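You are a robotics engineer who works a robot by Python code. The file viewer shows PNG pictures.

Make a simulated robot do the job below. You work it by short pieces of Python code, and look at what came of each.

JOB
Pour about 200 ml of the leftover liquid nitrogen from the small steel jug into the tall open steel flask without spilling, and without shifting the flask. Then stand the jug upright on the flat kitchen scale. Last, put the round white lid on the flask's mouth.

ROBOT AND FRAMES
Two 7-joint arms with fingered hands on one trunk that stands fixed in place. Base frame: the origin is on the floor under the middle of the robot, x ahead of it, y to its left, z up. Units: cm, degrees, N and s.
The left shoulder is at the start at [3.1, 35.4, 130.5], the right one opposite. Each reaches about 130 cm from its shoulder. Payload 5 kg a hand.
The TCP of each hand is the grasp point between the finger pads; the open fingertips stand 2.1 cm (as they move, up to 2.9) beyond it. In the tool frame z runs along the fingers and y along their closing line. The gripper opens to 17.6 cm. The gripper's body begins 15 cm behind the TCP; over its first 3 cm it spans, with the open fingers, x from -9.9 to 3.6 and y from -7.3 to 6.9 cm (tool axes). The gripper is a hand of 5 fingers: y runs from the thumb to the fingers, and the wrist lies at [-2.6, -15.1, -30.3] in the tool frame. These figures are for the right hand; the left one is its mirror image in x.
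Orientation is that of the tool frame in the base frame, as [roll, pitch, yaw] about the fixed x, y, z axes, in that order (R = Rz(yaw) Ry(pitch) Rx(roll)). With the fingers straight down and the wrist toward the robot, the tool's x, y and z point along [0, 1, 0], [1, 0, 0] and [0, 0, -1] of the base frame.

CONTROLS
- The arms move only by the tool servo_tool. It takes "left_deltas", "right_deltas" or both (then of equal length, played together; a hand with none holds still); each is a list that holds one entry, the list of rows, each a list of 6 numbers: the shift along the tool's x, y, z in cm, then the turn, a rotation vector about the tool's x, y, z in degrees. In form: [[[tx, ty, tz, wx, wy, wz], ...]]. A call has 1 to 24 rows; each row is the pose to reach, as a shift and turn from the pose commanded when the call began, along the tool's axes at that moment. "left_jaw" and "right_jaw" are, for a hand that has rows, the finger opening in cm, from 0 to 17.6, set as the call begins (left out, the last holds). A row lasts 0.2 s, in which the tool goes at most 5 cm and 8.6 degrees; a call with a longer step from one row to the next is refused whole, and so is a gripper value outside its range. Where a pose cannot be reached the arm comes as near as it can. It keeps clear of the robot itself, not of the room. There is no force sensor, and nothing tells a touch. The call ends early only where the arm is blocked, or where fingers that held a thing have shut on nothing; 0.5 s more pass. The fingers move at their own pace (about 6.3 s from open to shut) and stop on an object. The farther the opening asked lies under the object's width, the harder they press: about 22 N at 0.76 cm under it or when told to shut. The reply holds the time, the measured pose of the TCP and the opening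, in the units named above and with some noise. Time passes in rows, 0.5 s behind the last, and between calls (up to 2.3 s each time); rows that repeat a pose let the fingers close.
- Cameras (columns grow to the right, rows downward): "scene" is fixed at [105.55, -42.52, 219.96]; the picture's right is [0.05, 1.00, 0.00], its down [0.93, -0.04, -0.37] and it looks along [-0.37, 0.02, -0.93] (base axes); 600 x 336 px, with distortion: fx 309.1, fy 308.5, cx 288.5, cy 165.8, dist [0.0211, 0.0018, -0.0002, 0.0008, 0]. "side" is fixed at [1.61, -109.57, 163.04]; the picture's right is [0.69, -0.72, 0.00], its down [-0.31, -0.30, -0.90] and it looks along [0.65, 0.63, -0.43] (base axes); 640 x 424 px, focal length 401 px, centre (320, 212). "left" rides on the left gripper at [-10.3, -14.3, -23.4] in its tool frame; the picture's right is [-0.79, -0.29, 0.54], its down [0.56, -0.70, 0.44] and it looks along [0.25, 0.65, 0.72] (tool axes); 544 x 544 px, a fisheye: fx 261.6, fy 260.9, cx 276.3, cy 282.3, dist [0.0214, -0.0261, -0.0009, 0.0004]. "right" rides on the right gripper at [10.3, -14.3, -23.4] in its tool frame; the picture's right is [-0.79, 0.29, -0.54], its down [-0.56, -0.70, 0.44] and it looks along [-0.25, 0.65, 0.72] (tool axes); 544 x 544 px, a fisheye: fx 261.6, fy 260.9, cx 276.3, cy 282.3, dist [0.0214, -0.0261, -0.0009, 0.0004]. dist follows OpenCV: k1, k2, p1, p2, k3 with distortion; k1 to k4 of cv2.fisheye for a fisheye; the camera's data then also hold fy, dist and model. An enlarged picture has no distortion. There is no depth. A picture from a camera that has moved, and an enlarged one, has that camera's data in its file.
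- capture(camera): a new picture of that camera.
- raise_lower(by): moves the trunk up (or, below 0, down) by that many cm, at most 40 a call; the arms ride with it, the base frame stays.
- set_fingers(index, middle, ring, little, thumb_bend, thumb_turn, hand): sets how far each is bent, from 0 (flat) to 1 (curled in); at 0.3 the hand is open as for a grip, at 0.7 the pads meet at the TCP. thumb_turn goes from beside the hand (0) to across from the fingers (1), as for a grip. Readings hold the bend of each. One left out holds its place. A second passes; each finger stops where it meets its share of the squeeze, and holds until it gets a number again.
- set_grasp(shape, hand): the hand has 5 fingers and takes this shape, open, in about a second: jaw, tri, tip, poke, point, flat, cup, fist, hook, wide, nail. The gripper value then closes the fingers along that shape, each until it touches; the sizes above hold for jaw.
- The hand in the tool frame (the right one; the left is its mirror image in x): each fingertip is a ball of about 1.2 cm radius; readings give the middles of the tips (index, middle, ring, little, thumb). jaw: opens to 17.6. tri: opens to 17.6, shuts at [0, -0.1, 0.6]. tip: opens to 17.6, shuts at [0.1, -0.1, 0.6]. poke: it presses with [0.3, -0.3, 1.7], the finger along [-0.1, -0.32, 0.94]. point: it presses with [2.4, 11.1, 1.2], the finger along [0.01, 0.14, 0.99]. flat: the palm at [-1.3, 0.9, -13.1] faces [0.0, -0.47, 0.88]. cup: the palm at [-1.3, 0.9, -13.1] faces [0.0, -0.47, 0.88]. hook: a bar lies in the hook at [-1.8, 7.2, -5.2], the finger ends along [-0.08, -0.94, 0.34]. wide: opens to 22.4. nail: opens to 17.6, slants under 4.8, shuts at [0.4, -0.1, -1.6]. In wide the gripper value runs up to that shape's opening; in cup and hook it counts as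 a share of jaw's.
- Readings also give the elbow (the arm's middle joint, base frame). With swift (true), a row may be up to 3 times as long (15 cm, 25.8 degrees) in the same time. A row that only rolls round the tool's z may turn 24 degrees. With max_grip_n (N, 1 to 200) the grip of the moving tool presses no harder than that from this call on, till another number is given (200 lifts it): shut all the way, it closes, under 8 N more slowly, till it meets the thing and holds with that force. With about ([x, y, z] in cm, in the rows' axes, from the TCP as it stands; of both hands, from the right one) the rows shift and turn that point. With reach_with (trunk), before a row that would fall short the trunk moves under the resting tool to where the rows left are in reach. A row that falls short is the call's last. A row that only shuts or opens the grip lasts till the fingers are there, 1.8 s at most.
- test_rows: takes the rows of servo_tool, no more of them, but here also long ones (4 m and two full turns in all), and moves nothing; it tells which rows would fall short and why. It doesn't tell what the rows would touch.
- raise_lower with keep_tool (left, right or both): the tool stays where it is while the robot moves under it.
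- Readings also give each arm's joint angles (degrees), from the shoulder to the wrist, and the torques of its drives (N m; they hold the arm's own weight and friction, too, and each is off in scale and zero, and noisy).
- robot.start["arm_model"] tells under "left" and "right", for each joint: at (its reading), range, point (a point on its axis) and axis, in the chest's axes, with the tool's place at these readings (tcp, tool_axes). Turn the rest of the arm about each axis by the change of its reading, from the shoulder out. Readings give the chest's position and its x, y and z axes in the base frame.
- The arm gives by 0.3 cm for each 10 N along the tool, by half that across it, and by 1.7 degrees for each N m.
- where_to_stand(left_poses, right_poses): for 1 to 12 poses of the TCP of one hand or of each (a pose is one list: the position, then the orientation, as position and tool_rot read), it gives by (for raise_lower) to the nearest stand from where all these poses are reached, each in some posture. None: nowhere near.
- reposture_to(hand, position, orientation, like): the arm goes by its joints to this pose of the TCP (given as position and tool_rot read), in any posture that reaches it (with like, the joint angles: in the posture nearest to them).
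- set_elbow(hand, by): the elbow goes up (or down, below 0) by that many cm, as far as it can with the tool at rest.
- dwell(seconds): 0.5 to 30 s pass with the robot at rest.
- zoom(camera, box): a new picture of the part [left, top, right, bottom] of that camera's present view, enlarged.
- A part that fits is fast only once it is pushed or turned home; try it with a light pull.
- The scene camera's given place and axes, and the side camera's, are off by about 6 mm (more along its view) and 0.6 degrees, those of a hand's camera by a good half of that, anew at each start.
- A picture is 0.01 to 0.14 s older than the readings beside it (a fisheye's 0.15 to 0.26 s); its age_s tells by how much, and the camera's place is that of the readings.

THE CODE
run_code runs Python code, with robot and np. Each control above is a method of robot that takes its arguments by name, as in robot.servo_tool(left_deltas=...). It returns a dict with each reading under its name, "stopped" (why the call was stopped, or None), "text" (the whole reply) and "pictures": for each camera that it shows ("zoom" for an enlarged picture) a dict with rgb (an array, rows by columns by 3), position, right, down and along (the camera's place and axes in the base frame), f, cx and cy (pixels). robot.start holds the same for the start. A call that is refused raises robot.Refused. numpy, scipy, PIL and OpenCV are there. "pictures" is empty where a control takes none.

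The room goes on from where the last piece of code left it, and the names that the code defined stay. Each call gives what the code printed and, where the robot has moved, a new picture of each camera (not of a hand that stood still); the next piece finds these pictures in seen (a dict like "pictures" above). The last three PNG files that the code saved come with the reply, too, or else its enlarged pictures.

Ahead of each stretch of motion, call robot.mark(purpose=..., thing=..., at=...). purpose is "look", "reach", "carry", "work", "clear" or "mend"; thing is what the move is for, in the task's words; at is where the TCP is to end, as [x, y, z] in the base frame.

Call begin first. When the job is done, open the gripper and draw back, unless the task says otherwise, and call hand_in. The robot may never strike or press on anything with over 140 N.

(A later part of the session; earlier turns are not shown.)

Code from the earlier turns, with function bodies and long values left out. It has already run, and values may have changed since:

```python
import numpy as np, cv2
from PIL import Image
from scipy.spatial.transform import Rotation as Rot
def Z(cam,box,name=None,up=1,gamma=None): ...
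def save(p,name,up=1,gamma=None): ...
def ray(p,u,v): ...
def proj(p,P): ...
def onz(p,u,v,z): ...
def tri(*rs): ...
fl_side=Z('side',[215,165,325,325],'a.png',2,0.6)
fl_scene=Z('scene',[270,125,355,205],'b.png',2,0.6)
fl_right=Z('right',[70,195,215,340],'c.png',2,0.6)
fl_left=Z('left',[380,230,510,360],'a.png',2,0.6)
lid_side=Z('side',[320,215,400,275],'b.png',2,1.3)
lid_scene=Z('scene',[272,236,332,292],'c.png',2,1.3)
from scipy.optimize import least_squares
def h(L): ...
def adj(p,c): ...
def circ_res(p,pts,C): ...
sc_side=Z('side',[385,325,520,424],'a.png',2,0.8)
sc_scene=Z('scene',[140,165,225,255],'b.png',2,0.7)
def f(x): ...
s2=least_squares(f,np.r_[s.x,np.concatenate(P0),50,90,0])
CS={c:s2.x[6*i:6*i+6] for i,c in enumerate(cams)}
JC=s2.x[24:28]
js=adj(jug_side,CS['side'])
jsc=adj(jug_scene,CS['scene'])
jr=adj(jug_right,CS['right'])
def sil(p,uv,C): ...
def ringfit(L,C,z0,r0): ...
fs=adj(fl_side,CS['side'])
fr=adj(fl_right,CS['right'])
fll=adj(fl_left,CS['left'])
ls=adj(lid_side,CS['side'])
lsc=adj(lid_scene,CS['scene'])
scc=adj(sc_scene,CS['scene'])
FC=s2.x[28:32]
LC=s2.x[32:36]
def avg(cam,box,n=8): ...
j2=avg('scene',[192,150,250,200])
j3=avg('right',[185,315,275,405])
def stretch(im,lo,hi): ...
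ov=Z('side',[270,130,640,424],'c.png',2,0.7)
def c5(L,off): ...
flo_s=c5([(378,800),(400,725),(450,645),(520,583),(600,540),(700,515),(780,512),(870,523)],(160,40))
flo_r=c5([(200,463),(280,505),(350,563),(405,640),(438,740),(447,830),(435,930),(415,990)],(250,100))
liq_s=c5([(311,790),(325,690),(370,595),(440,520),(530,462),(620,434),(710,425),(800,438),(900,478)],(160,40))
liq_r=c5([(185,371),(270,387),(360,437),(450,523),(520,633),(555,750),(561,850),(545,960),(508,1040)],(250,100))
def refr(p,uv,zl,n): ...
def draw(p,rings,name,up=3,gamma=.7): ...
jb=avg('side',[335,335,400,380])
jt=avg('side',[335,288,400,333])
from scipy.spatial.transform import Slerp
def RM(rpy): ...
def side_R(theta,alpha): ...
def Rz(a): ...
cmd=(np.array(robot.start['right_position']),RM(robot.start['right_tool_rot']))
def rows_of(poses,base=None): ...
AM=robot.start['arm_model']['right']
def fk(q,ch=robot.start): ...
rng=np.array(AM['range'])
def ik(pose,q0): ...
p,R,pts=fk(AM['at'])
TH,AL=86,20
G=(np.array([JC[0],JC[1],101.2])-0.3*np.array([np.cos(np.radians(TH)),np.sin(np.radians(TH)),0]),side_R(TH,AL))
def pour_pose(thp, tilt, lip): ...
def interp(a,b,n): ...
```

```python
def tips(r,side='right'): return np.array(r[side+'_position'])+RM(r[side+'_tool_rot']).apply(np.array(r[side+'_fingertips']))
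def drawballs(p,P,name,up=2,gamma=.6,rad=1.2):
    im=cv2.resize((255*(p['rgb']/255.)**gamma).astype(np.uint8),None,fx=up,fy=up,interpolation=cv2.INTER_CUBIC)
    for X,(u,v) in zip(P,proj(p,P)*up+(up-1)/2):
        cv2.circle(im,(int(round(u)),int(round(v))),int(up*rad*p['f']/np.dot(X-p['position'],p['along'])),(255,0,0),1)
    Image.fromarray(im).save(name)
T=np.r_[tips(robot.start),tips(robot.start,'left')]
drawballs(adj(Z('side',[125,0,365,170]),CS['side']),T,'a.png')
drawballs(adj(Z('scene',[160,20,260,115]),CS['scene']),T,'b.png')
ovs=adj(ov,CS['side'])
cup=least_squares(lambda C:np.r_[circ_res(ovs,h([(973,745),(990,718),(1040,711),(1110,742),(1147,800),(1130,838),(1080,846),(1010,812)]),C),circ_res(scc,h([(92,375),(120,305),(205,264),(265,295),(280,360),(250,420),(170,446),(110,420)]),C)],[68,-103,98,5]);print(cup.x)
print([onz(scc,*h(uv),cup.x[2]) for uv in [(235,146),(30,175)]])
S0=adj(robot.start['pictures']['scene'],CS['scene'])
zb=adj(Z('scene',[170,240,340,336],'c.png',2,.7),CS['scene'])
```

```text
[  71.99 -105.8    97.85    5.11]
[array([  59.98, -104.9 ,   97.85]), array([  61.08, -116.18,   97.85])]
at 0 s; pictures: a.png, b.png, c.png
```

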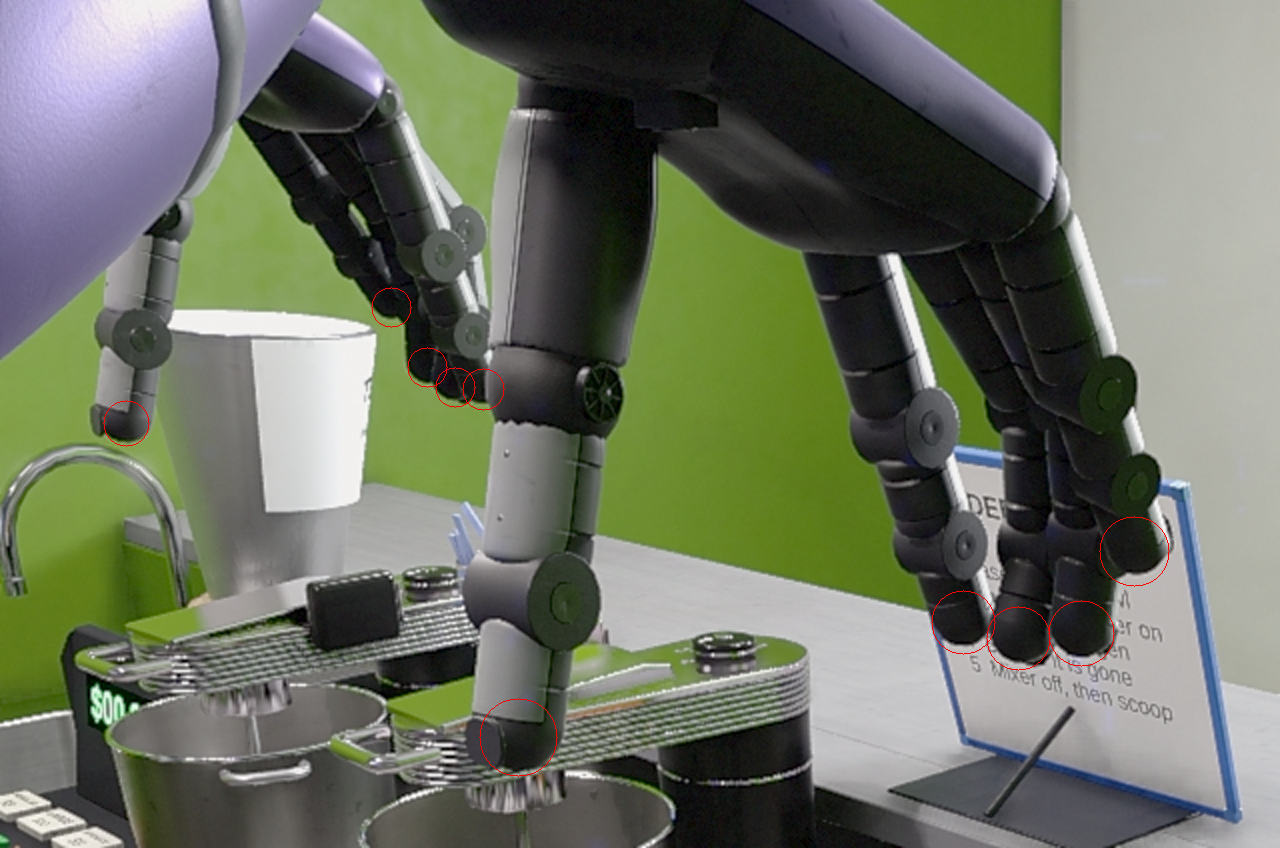

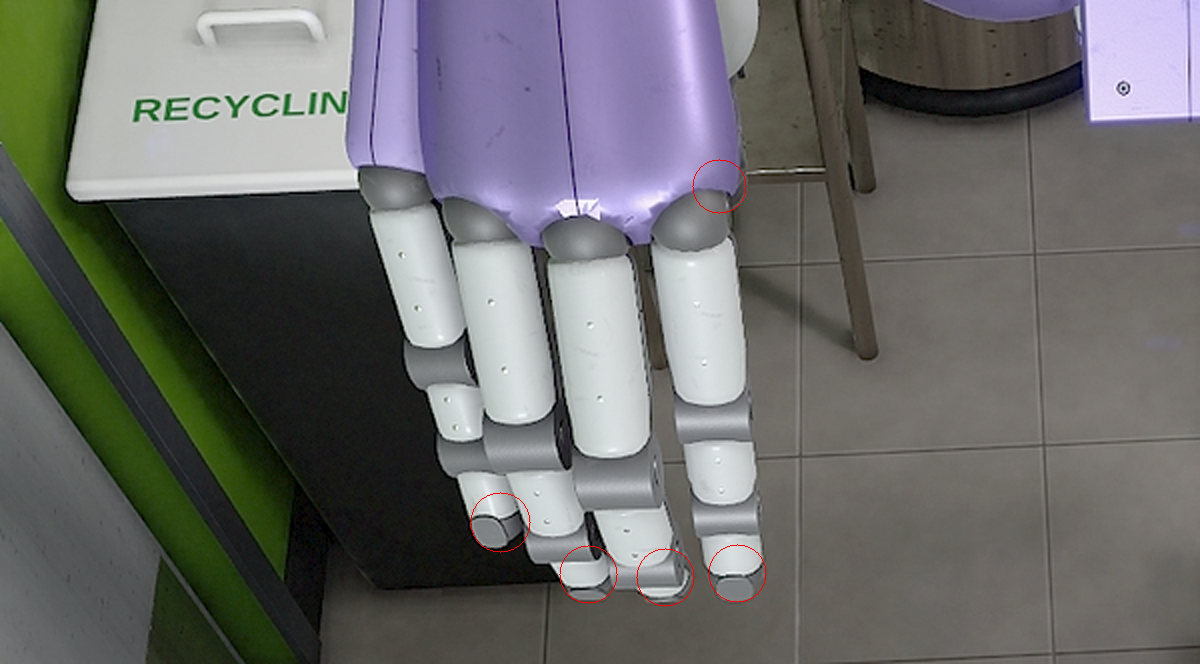

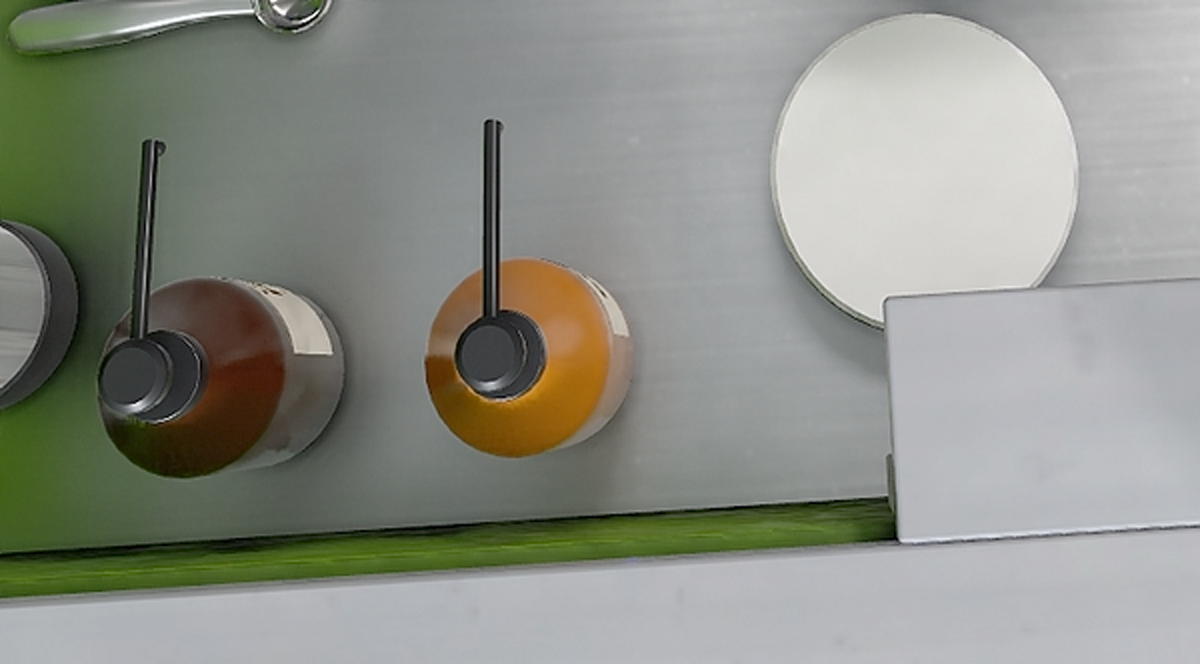

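```python
def bez(P,t):
    P=[np.array(p,float) for p in P]
    while len(P)>1: P=[a+(b-a)*t for a,b in zip(P[:-1],P[1:])]
    return P[0]
def ease(t): t=np.clip(t,0,1);return t*t*(3-2*t)
def slerp(Ra,Rb,t): return Ra*Rot.from_rotvec((Ra.inv()*Rb).as_rotvec()*t)
last=None
def go(poses,**kw):
    global cmd,last
    r=robot.servo_tool(right_deltas=[rows_of(poses)],**kw);last=r
    cmd=poses[-1]
    e=np.array(r['right_position'])-cmd[0];er=(RM(r['right_tool_rot'])*cmd[1].inv()).as_rotvec(degrees=True)
    print('t',r['time_s'],'stopped',r['stopped'],'pos',r['right_position'],'err',e,er,'open',r['right_opening'],'q',r['right_joint angles'],'elbow',r['right_elbow'])
    return r
def steps(poses,base=None):
    L=[base or cmd]+list(poses)
    return max(np.linalg.norm(b[0]-a[0]) for a,b in zip(L,L[1:])),max(np.degrees((a[1].inv()*b[1]).magnitude()) for a,b in zip(L,L[1:]))
fw=np.array([np.cos(np.radians(TH)),np.sin(np.radians(TH)),0])
B=[cmd[0],[59,-66,134],G[0]-9*fw+[0,0,12],G[0]]
N=22
app=[(bez(B,ease(t)),slerp(cmd[1],G[1],ease(t/0.82))) for t in np.linspace(0,1,N+1)[1:]]
print(steps(app))
tp=np.array([[1.1,8.5,1.2],[-1.9,8.5,1.2],[-4.8,8.5,.6],[-7.5,8.3,-2.7],[0,-8.5,1]])
for i,(p,R) in enumerate(app):
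    T=p+R.apply(tp);r=np.linalg.norm(T[:,:2]-JC[:2],axis=1)
    print(i,p,'cam',p+R.apply([10.3,-14.3,-23.4]),'clear',(np.hypot(np.maximum(r-5.3,0),np.maximum(T[:,2]-106.3,0))-1.2).min().round(1))
t=robot.test_rows(right_deltas=[rows_of(app)]);print(t['text'])
if 'every row' in t['text']:
    robot.mark(purpose='reach',thing='small steel jug',at=list(map(float,G[0])))
    r=go(app[:12],right_jaw=14.5)
    u,v=proj(r['pictures']['right'],[JC[0],JC[1],101])[0]
    j4=avg('right',[int(u-45),int(v-45),int(u+45),int(v+45)],4);save(j4,'a.png',2,.7)
```

```text
(np.float64(3.719354075368806), np.float64(5.815318510891504))
0 [ 44.21 -57.81 145.64] cam [ 29.87 -47.77 169.12] clear 37.4
1 [ 44.97 -58.25 145.01] cam [ 30.62 -48.91 168.78] clear 36.6
2 [ 46.11 -58.96 143.98] cam [ 31.75 -50.74 168.15] clear 35.4
3 [ 47.53 -59.91 142.56] cam [ 33.14 -53.2  167.18] clear 33.7
4 [ 49.1  -61.09 140.75] cam [ 34.67 -56.22 165.77] clear 31.6
5 [ 50.72 -62.46 138.57] cam [ 36.23 -59.69 163.88] clear 29.1
6 [ 52.28 -63.97 136.05] cam [ 37.72 -63.5  161.47] clear 26.2
7 [ 53.71 -65.55 133.22] cam [ 39.07 -67.51 158.52] clear 23.0
8 [ 54.97 -67.13 130.15] cam [ 40.22 -71.56 155.08] clear 19.5
9 [ 56.01 -68.62 126.91] cam [ 41.16 -75.47 151.21] clear 16.0
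10 [ 56.85 -69.95 123.58] cam [ 41.87 -79.08 147.04] clear 12.5
11 [ 57.48 -71.04 120.25] cam [ 42.38 -82.25 142.71] clear 9.2
12 [ 57.94 -71.83 117.  ] cam [ 42.73 -84.87 138.37] clear 6.3
13 [ 58.26 -72.28 113.92] cam [ 42.94 -86.86 134.19] clear 4.1
14 [ 58.47 -72.4  111.08] cam [ 43.06 -88.19 130.35] clear 3.1
15 [ 58.62 -72.2  108.54] cam [ 43.13 -88.88 126.99] clear 2.4
16 [ 58.71 -71.75 106.35] cam [ 43.18 -88.98 124.24] clear 2.1
17 [ 58.79 -71.14 104.53] cam [ 43.23 -88.56 122.21] clear 2.0
18 [ 58.84 -70.46 103.09] cam [ 43.29 -87.88 120.77] clear 2.0
19 [ 58.89 -69.85 102.05] cam [ 43.34 -87.27 119.73] clear 2.0
20 [ 58.92 -69.42 101.42] cam [ 43.37 -86.84 119.1 ] clear 2.0
21 [ 58.93 -69.26 101.2 ] cam [ 43.38 -86.68 118.88] clear 2.0
every row is in reach
right fingertips at the last pose, as now bent (base frame): [[68.7, -69.2, 102.0], [68.6, -70.1, 99.2], [68.6, -71.7, 96.7], [68.0, -75.6, 95.2], [48.6, -68.3, 101.0]]
t 4.2 stopped None pos [57.55, -71.66, 120.26] err [ 0.07 -0.62  0.01] [-0.29 -0.04 -0.15] open 14.74 q [14.9, 55.4, 42.6, 94.0, 98.8, -99.7, 23.0] elbow [11.44, -77.62, 105.55]
Traceback (most recent call last):
  File "code11", line 32, in <module>
    u,v=proj(r['pictures']['right'],[JC[0],JC[1],101])[0]
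             ~~~~~~~~~~~~~^^^^^^^^^
KeyError: 'right'
at 4 s; pictures: scene, right, side
```

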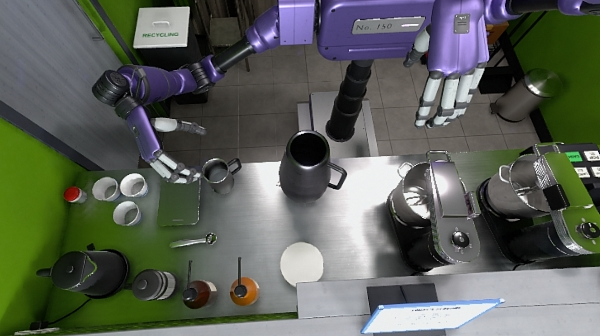

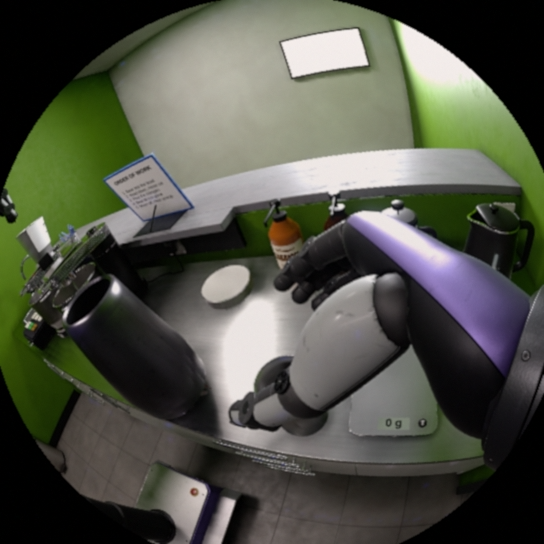

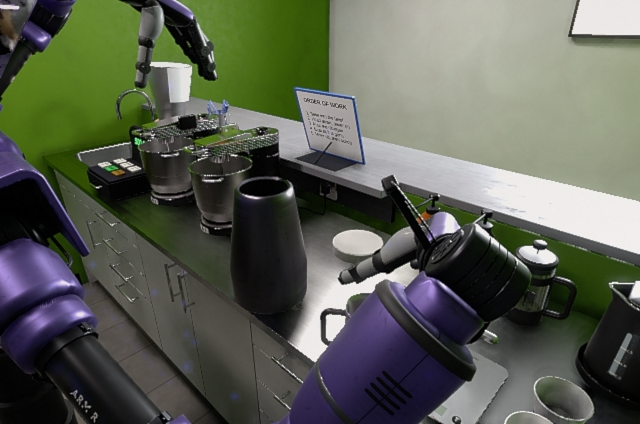

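```python
r=go(app[12:])
c=robot.capture(camera='right');print(c['text'])
j5=avg('scene',[192,150,250,200],3);save(j5,'a.png',2,.7)
Z('scene',[140,110,270,215],'b.png',2,.7)
Z('right',[170,230,400,460],'c.png',2,.7);
```

```text
t 7.3 stopped None pos [58.71, -69.41, 101.2] err [-0.22 -0.15  0.  ] [-0.18  0.22 -0.34] open 14.74 q [7.0, 37.7, 44.8, 86.3, 99.9, -95.1, 12.4] elbow [8.8, -67.93, 92.59]
taken
at 7 s; pictures: scene, right, side, a.png, b.png, c.png
```

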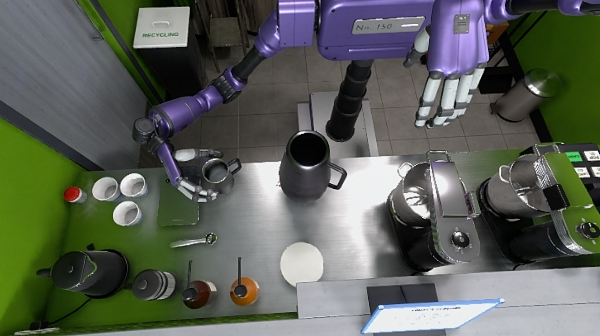

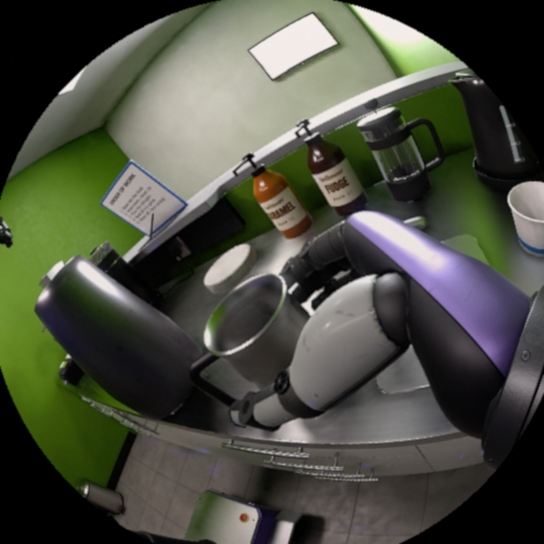

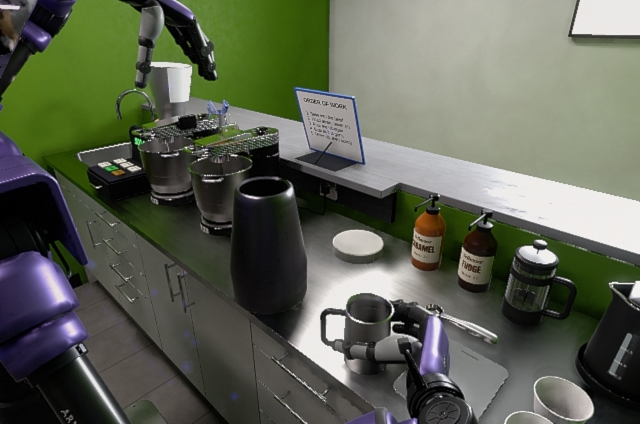

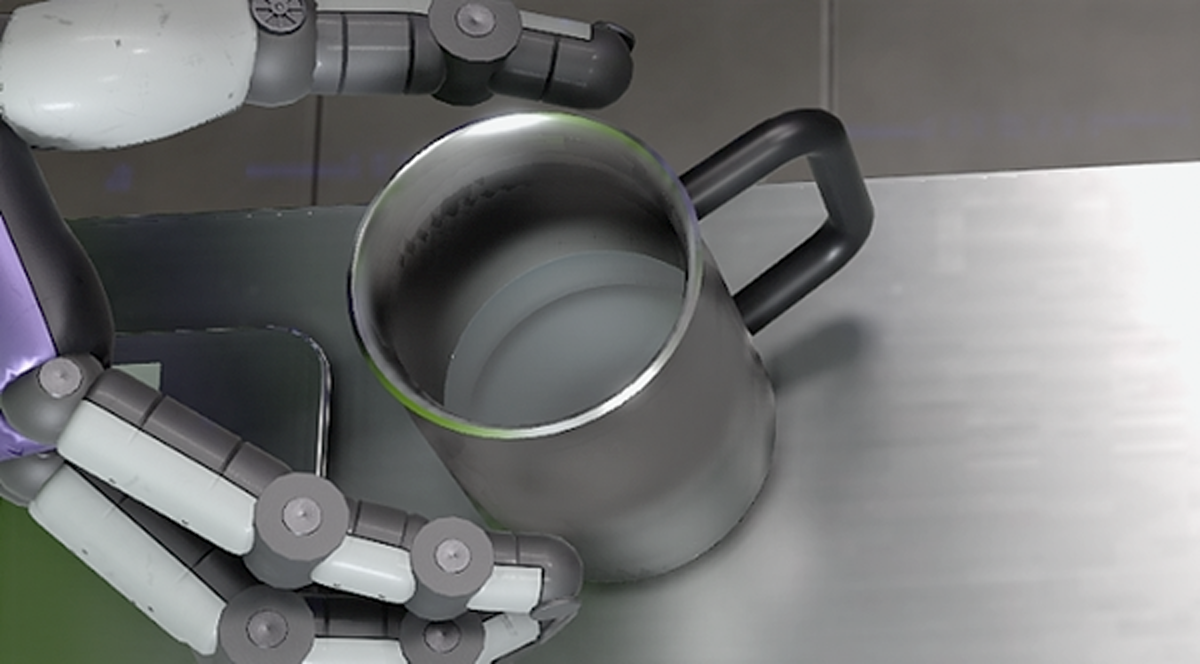

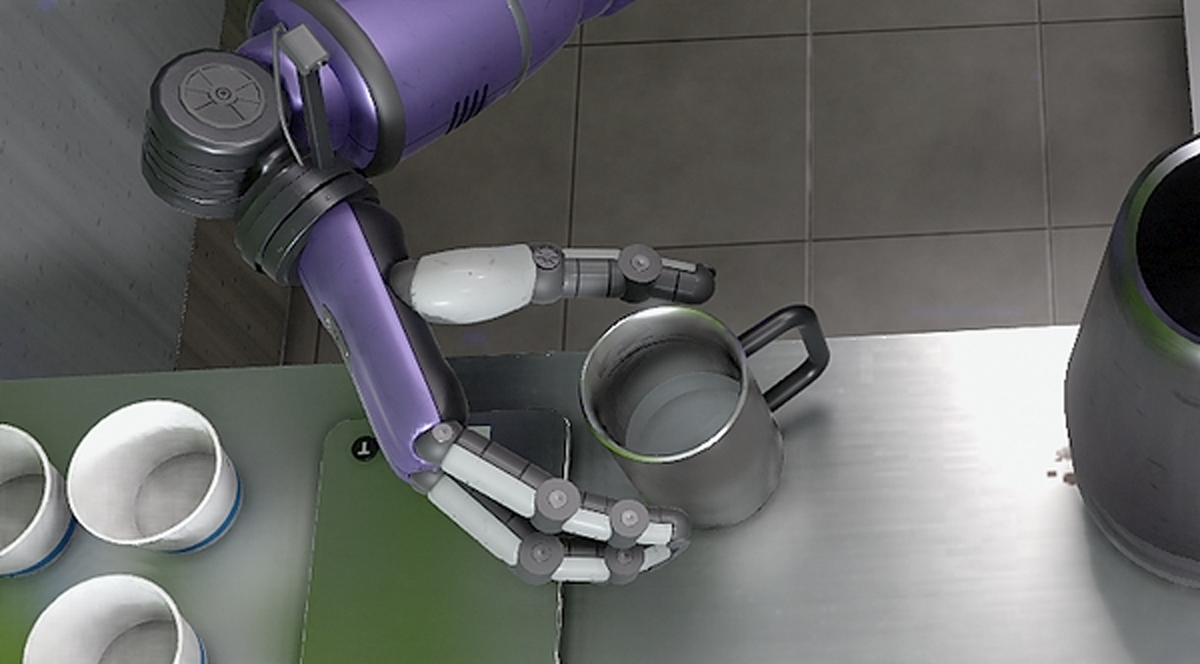

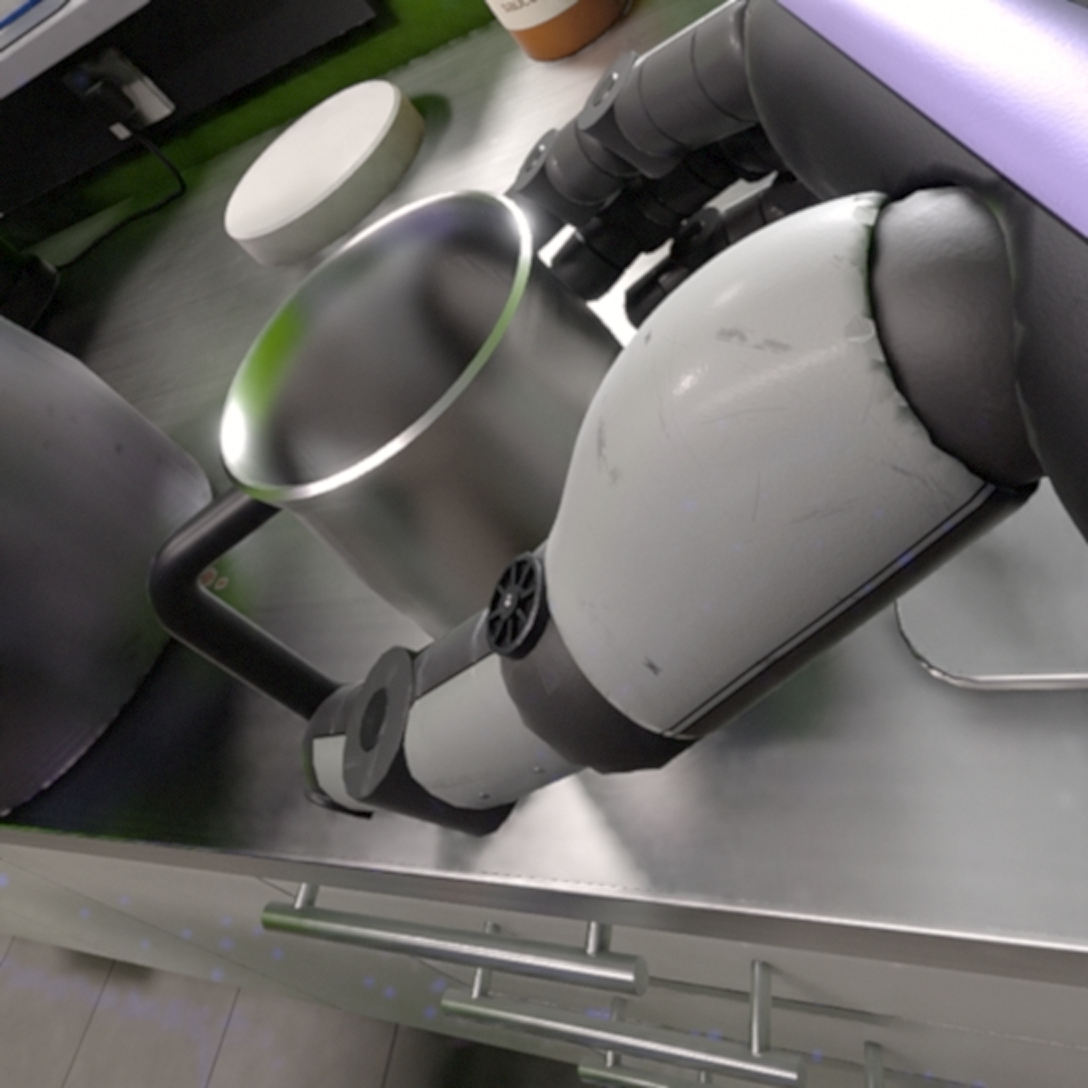

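```python
def pose_of(r): return np.array(r['right_position']),RM(r['right_tool_rot'])
R0=RM(robot.start['right_tool_rot'])
CT=np.r_[R0.inv().apply(CS['right'][:3]),R0.inv().apply(CS['right'][3:])]
def adjR(p,r=None):
    R=pose_of(r or last)[1];return adj(p,np.r_[R.apply(CT[:3]),R.apply(CT[3:])])
g_r=Z('right',[170,230,400,460]);g_read=last
rim_r=h([(219,430),(235,370),(285,295),(350,238),(420,199),(470,190),(515,203),(533,245),(520,305),(480,372),(410,440),(340,485),(280,503),(235,482)])
for p in (g_r,adjR(g_r)):
    s=least_squares(lambda C:circ_res(p,rim_r,np.r_[C,5.26]),JC[:3]);print(s.x,np.sqrt(np.mean(s.fun**2)))
print(last['text'])
print(Rz(-TH).apply(tips(last)-JC[:3]))
def pour_pose(thp,tilt,lip,sg=1):
    Rj=Rz(thp)*Rot.from_euler('x',-sg*tilt,degrees=True)
    o=np.array(lip)-Rj.apply([0,sg*5.2,0])
    return o+Rj.apply(Rz(-TH).apply(G[0]-JC[:3])),Rj*Rz(-TH)*G[1]
for sg,thp in ((1,50),(1,60),(1,70),(1,86),(1,100),(-1,60),(-1,86),(-1,110)):
    d=sg*np.array([np.cos(np.radians(thp+90)),np.sin(np.radians(thp+90)),0]);lip=np.r_[FC[:2],131]-2*d
    W=[(G[0]+[0,0,15],G[1]),(G[0]+[2,4,32],G[1])]+[pour_pose(thp,t,lip+dz,sg) for t,dz in((10,[0,-12,11]),(30,[0,-4,6]),(45,[0,-1,3]),(60,[0,0,0]),(70,[0,0,0]),(80,[0,0,-1]),(88,[0,0,-1]))]
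    print(sg,thp,robot.test_rows(right_deltas=[rows_of(W)])['text'].split('\n')[0])
    q=np.array(last['right_joint angles']);a=cmd
    for i,w in enumerate(W):
        for ps in interp(a,w,2): q,e=ik(ps,q)
        a=w
        if i in(2,5,7): print('   ',q.round(0),round(e,2),'elbow',fk(q)[2][3].round(0),'wrist',fk(q)[2][5].round(0))
```

```text
[ 58.28 -69.43 106.45] 1.0186426899597143
[ 58.73 -69.37 106.48] 0.9773832595995579
time_s: 7.3
left_position: [56.0, -4.42, 148.6]
left_tool_rot: [179.9, -0.1, 90.1]
left_opening: 17.57
left_shape: jaw
left_bend: [0.3, 0.3, 0.3, 0.3, 0.3, 0.97]
left_fingertips: [[-1.13, 10.04, 0.63], [1.92, 10.04, 0.78], [4.83, 10.14, -0.07], [7.5, 9.81, -3.2], [-0.03, -10.07, 0.35]]
left_joint angles: [136.4, 11.9, -77.6, 93.9, -82.9, 103.3, -96.4]
left_joint torques: [51.01, 15.22, 23.04, -17.13, -5.41, -0.45, 0.36]
left_elbow: [37.98, 41.81, 165.45]
right_position: [58.71, -69.41, 101.2]
right_tool_rot: [-179.4, -69.8, 85.1]
right_opening: 14.74
right_shape: jaw
right_bend: [0.37, 0.37, 0.37, 0.38, 0.36, 0.98]
right_fingertips: [[1.08, 8.52, 0.69], [-1.94, 8.49, 0.67], [-4.78, 8.56, 0.03], [-7.41, 8.53, -2.6], [0.05, -8.55, 0.56]]
right_joint angles: [7.0, 37.7, 44.8, 86.3, 99.9, -95.1, 12.4]
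right_joint torques: [33.15, 55.41, 16.14, 22.09, 7.26, 3.44, -0.5]
right_elbow: [8.8, -67.93, 92.59]
right joints allow a turn about the tool's z of: [110.0, -70.0]
trunk travel left (down, up): [-46.3, 33.8]
chest position: [2.96, -0.07, 130.43]
chest axes: [[0.9984, 0.0003, -0.0561], [-0.0003, 1.0, 0.0001], [0.0561, -0.0001, 0.9984]]
[[  0.5   -8.32  -4.35]
 [ -0.56  -8.27  -7.18]
 [ -2.14  -8.32  -9.62]
 [ -5.52  -8.27 -11.18]
 [  0.12   8.76  -5.21]]
1 50 right hand would fall short: row 5 (row 5: joint 4 at its end (1 is at the shoulder); short by 2.5 cm and 12.0 degrees; another posture of the arm reaches the last pose; with reach_with the robot looks for a place from which the rows are in reach)
    [ 18.  53.  30. 135.  60. -72.  87.] 0.01 elbow [ 14. -76. 104.] wrist [ 35. -63. 143.]
    [  2.  40.  15. 142.  20. -26.  62.] 0.01 elbow [  6. -69.  93.] wrist [ 37. -53. 124.]
    [ -1.  42.  14. 138.  17.  -6.  49.] 0.01 elbow [  5. -70.  94.] wrist [ 39. -54. 121.]
1 60 every row is in reach
    [ 18.  55.  29. 128.  72. -65.  77.] 0.01 elbow [ 13. -78. 105.] wrist [ 38. -67. 143.]
    [  2.  48.  14. 136.  41. -15.  51.] 0.01 elbow [  6. -73.  97.] wrist [ 40. -56. 124.]
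    [ -0.  53.  10. 131.  34.   6.  42.] 0.0 elbow [  5. -76. 101.] wrist [ 43. -58. 121.]
1 70 every row is in reach
    [ 19.  58.  25. 121.  86. -61.  65.] 0.01 elbow [ 14. -79. 107.] wrist [ 42. -70. 143.]
    [  1.  65.   7. 129.  68.   4.  36.] 0.01 elbow [  6. -81. 110.] wrist [ 45. -59. 124.]
    [  4.  68.  -1. 124.  47.  23.  40.] 0.0 elbow [  7. -82. 112.] wrist [ 47. -60. 121.]
1 86 every row is in reach
    [ 30.  58.  14. 109. 104. -64.  47.] 0.0 elbow [ 18. -78. 109.] wrist [ 50. -74. 143.]
    [ 20.  34.  13. 117. 112. -42. -14.] 0.0 elbow [ 19. -64.  92.] wrist [ 52. -63. 124.]
    [ 22.  25.  16. 112. 124. -50. -43.] 0.0 elbow [ 22. -58.  90.] wrist [ 55. -63. 121.]
1 100 every row is in reach
    [ 42.  53.   5.  98. 113. -75.  36.] 0.0 elbow [ 25. -76. 110.] wrist [ 57. -76. 143.]
    [ 28.  32.   9. 106. 123. -55. -20.] 0.0 elbow [ 25. -62.  94.] wrist [ 60. -63. 124.]
    [ 29.  25.  11. 102. 133. -62. -44.] 0.0 elbow [ 27. -57.  92.] wrist [ 63. -63. 121.]
-1 60 every row is in reach
    [ 13.  62.  41. 142.  86. -81. 106.] 0.01 elbow [ 10. -81. 110.] wrist [ 26. -60. 148.]
    [ 21.  96.   9. 136. 120. -56. 134.] 0.01 elbow [  5. -85. 137.] wrist [ 37. -54. 150.]
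    [  9. 103.  14. 127. 143. -56. 127.] 0.01 elbow [  5. -84. 143.] wrist [ 43. -58. 150.]
-1 86 every row is in reach
    [ 15.  63.  36. 121. 112. -80.  71.] 0.01 elbow [ 10. -81. 111.] wrist [ 36. -73. 148.]
    [ 51.  73. -15. 118. 127. -86. 108.] 0.0 elbow [ 17. -83. 123.] wrist [ 48. -62. 150.]
    [ 63.  68. -28. 109. 134. -96. 121.] 0.0 elbow [ 22. -81. 123.] wrist [ 55. -63. 150.]
-1 110 every row is in reach
    [ 35.  66.  11. 100. 130. -91.  47.] 0.0 elbow [ 17. -81. 116.] wrist [ 50. -81. 148.]
    [  66.   63.  -30.  100.  132. -105.   88.] 0.0 elbow [ 27. -79. 122.] wrist [ 61. -65. 150.]
    [  76.   57.  -41.   91.  138. -115.  103.] 0.0 elbow [ 32. -76. 125.] wrist [ 67. -62. 150.]
at 7 s; pictures: scene, side, 069_zoom.png
```

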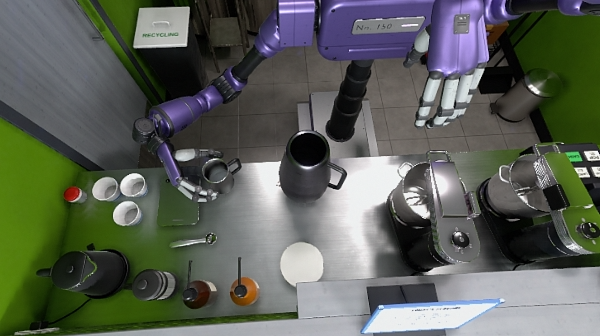

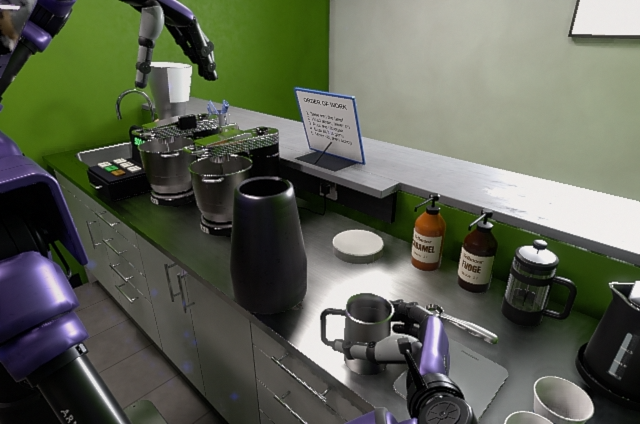

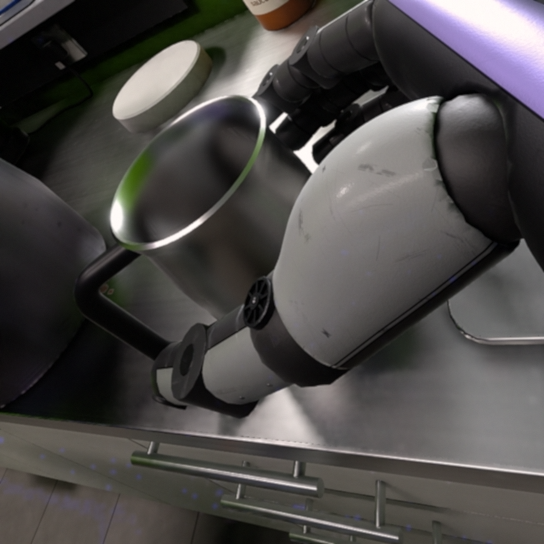

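```python
G1=(G[0]+0.9*fw+[0.1,0,0],G[1])
robot.mark(purpose='reach',thing='small steel jug',at=list(map(float,G1[0])))
r=go(interp(cmd,G1,3)+[G1],right_jaw=8.8)
print(r['right_fingertips'],r['right_bend'],r['right_joint torques'])
g2_r=Z('right',[170,230,400,460],'c.png',2,.7)
g2_s=Z('scene',[192,150,250,200],'a.png',2,.7)
g2_d=Z('side',[310,288,400,380],'b.png',2,0.7)
```

```text
t 8.5 stopped None pos [58.9, -68.46, 101.12] err [-0.19 -0.1  -0.08] [-0.09  0.08 -0.21] open 9.6 q [6.8, 37.0, 44.5, 87.5, 99.7, -94.7, 12.9] elbow [8.57, -67.64, 92.25]
[[1.1, 5.93, 0.7], [-1.87, 6.06, 0.71], [-4.79, 5.94, 0.06], [-7.42, 6.16, -2.07], [-0.05, -6.15, 0.51]] [0.49, 0.48, 0.49, 0.5, 0.48, 1.0] [34.19, 55.07, 15.9, 21.06, 7.11, 3.72, -0.44]
at 8 s; pictures: scene, right, side, c.png, a.png, b.png
```

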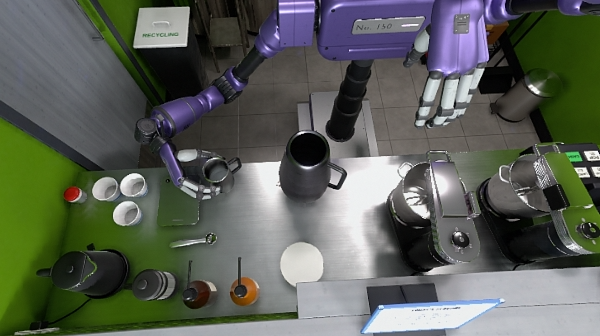

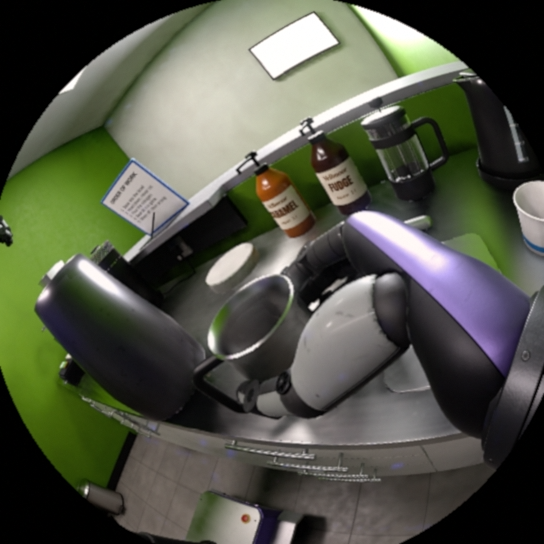

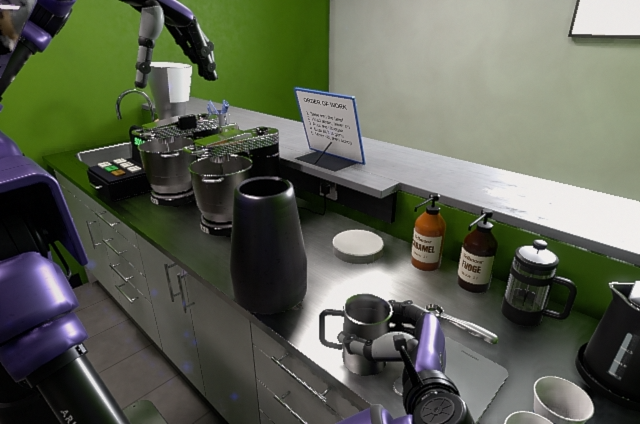

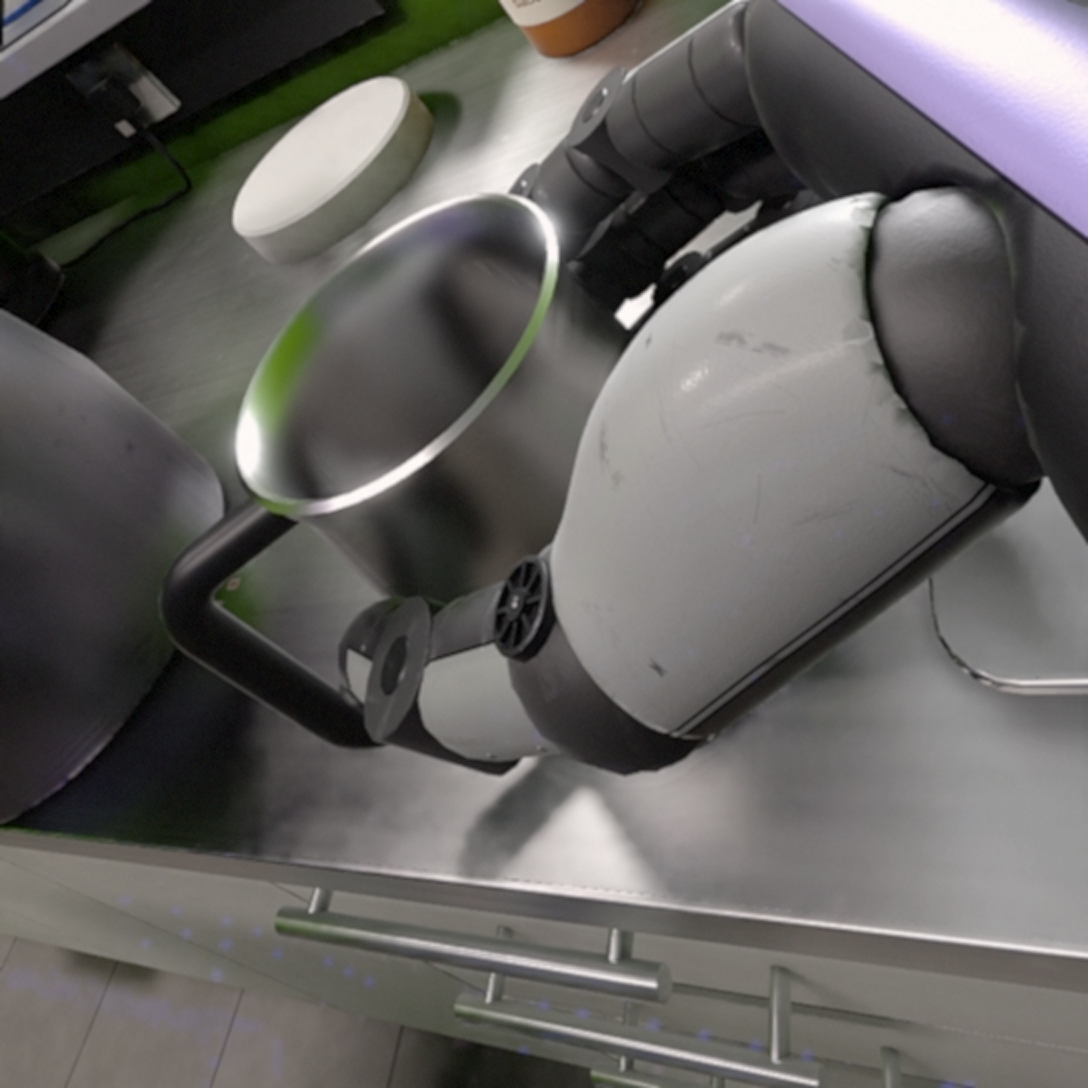

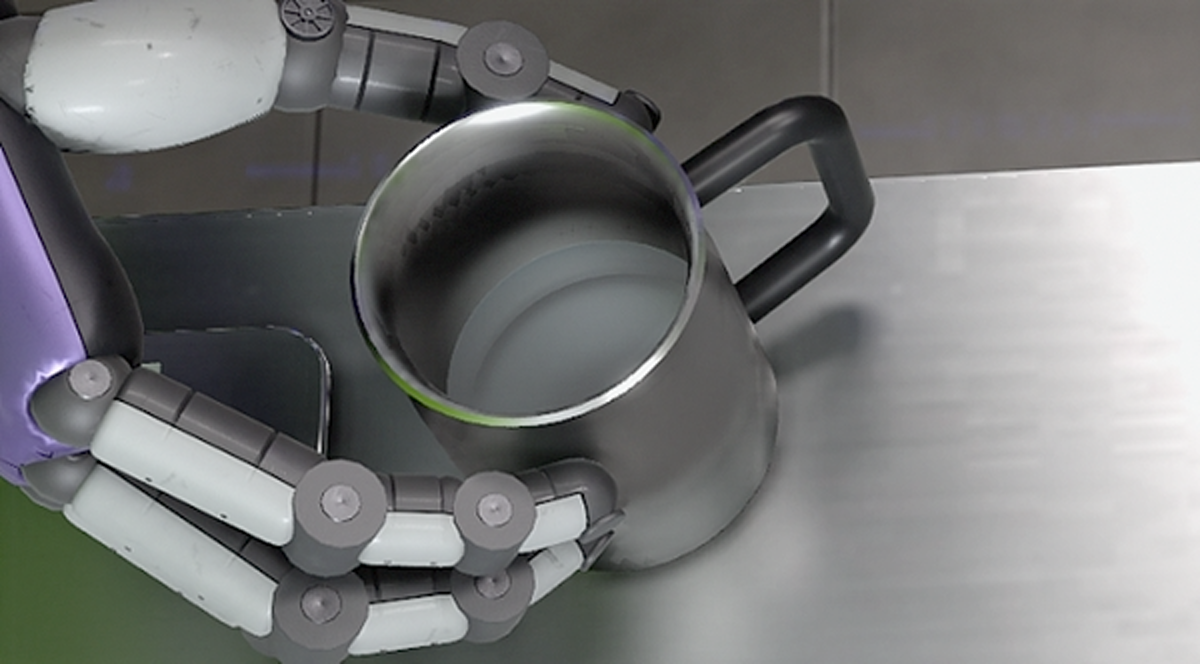

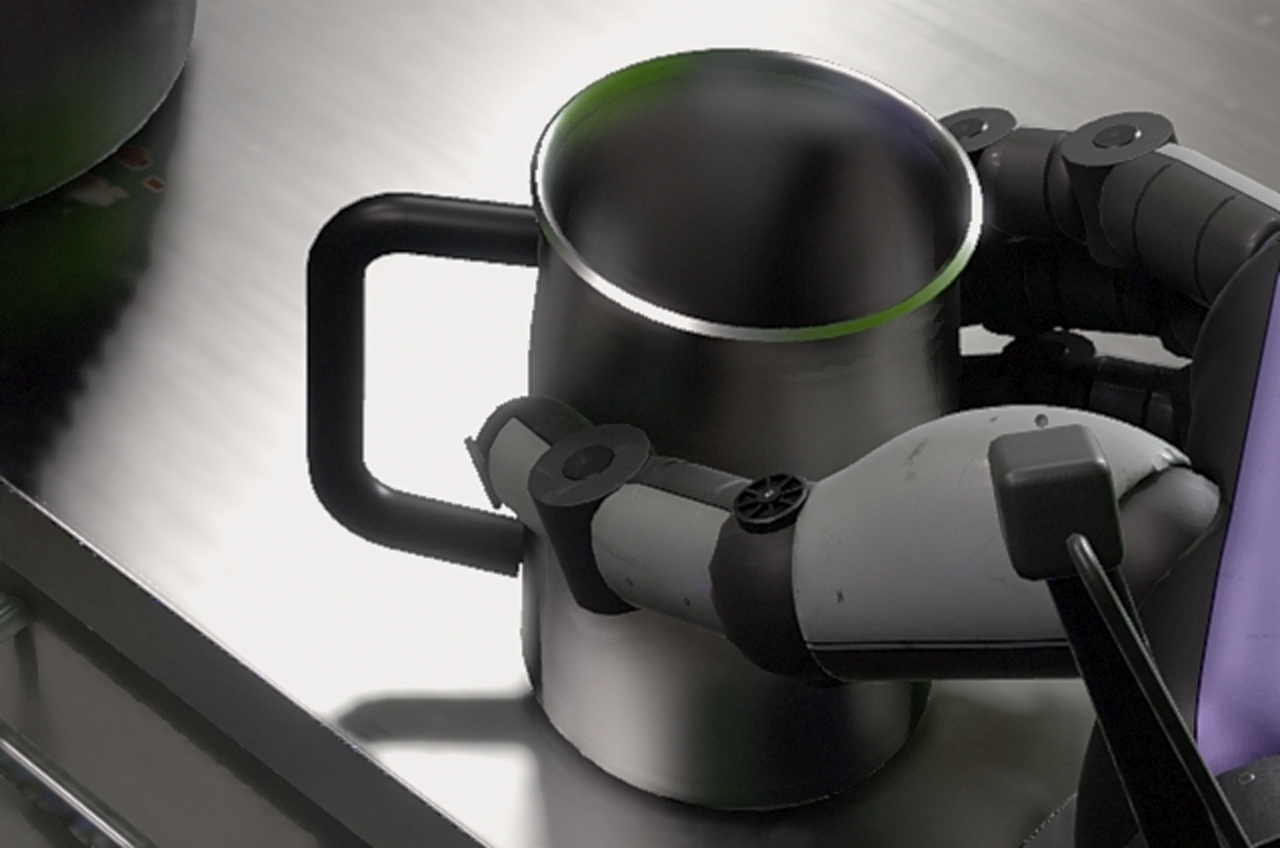

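```python
gs=adj(g2_s,CS['scene']);gd=adj(g2_d,CS['side']);gr=adjR(g2_r)
GP=pose_of(last)
def totool(X,P=None):
    P=P or GP;return P[1].inv().apply(X-P[0])
for n,a,b in(('iDIP',(493,508),(968,128)),('iPIP',(340,502),(1118,138)),('tIP',(505,58),(588,461)),('tMCP',(306,14),(770,495))):
    X,e=tri(ray(gs,*h(a)),ray(gd,*h(b)));print(n,totool(X),np.array(e))
for n,a in(('mPIP',(320,604)),('mDIP',(492,583))):
    o,d=ray(gs,*h(a));o=totool(o);d=GP[1].inv().apply(d);print(n,o+d*(-0.6-o[0])/d[0])
rim_r2=h([(235,440),(252,378),(302,302),(370,243),(440,204),(495,194),(540,208),(559,252),(546,312),(503,382),(430,452),(360,497),(298,516),(252,495)])
rim_s2=h([(351,279),(368,209),(413,152),(473,113),(543,101),(613,113),(668,154),(706,254),(693,314),(653,369),(593,411),(513,428),(443,415),(388,374)])
rim_d2=h([(531,180),(548,124),(608,76),(743,48),(888,88),(983,207),(909,313),(768,341),(618,303)])
for p,pts in((gr,rim_r2),(gs,rim_s2),(gd,rim_d2)):
    s=least_squares(lambda C:circ_res(p,pts,np.r_[C,106.3,5.26]),JC[:2]);print(s.x,np.sqrt(np.mean(s.fun**2)))
J0=np.array([58.62,-68.92,106.3])
PHI=72
AZ0=TH-PHI
# jug frame: origin at rim centre, x = pouring direction, z = axis ; tool pose in it (measured pose)
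TJ=(Rz(-AZ0).apply(GP[0]-J0),Rz(-AZ0)*GP[1])
def jug_pose(az,tilt,lip):
    Rj=Rz(az)*Rot.from_euler('y',tilt,degrees=True);return np.array(lip)-Rj.apply([5.2,0,0]),Rj
def tool_of(J): return J[0]+J[1].apply(TJ[0]),J[1]*TJ[1]
def jug_of(P):
    Rj=P[1]*TJ[1].inv();return P[0]-Rj.apply(TJ[0]),Rj
# volume kept at a tilt
def rin(z,w=.23): return np.interp(z,[-15,-5,-3.5,-1.9,-1.0,0],[5.18,5.18,5.1,4.97,5.02,5.26])-w
def vol_below(tilt,hgt,zf,w=.23,prof=None):
    z=np.linspace(zf,0,600);r=(prof or rin)(z,w);t=np.radians(max(tilt,1e-3))
    x0=np.clip((z*np.cos(t)-hgt)/np.sin(t)/r,-1,1)
    return np.mean(r*r*(np.arccos(x0)-x0*np.sqrt(1-x0*x0)))*(-zf)
def keep(tilt,zf,w=.23,neck=True,prof=None):
    z=np.linspace(-3,0,60) if neck else np.array([0.]);t=np.radians(tilt)
    return vol_below(tilt,np.max(z*np.cos(t)-(prof or rin)(z,w)*np.sin(t)),zf,w,prof)
for zf in(-14.6,-14.3,-13.9):
    print(zf,'V0',round(vol_below(0,-10.55,zf)),[(t,round(keep(t,zf)),round(keep(t,zf,neck=False))) for t in(60,64,68,72,76,78,80,82,84,86)])
```

```text
iDIP [ 2.9   6.9  -2.24] [0.02 0.02]
iPIP [ 3.22  7.4  -6.63] [0.03 0.03]
tIP [ 1.93 -7.91 -3.4 ] [0.03 0.03]
tMCP [ 2.79 -7.99 -9.44] [0.02 0.02]
mPIP [-0.6   9.39 -6.57]
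mDIP [-0.6   8.14 -1.67]
[ 58.48 -69.1 ] 0.9141465556799849
[ 58.59 -68.87] 0.3826963636806831
[ 58.59 -68.9 ] 0.6571042516827716
-14.6 V0 313 [(60, 458, 458), (64, 372, 372), (68, 290, 290), (72, 214, 214), (76, 146, 146), (78, 118, 115), (80, 92, 87), (82, 69, 61), (84, 48, 39), (86, 29, 20)]
-14.3 V0 290 [(60, 438, 438), (64, 354, 354), (68, 276, 276), (72, 203, 203), (76, 139, 139), (78, 112, 109), (80, 87, 82), (82, 65, 58), (84, 45, 37), (86, 28, 19)]
-13.9 V0 259 [(60, 411, 411), (64, 332, 332), (68, 258, 258), (72, 190, 190), (76, 129, 129), (78, 104, 102), (80, 81, 77), (82, 61, 54), (84, 42, 34), (86, 26, 17)]
at 8 s; pictures: none, as the robot has not moved
```

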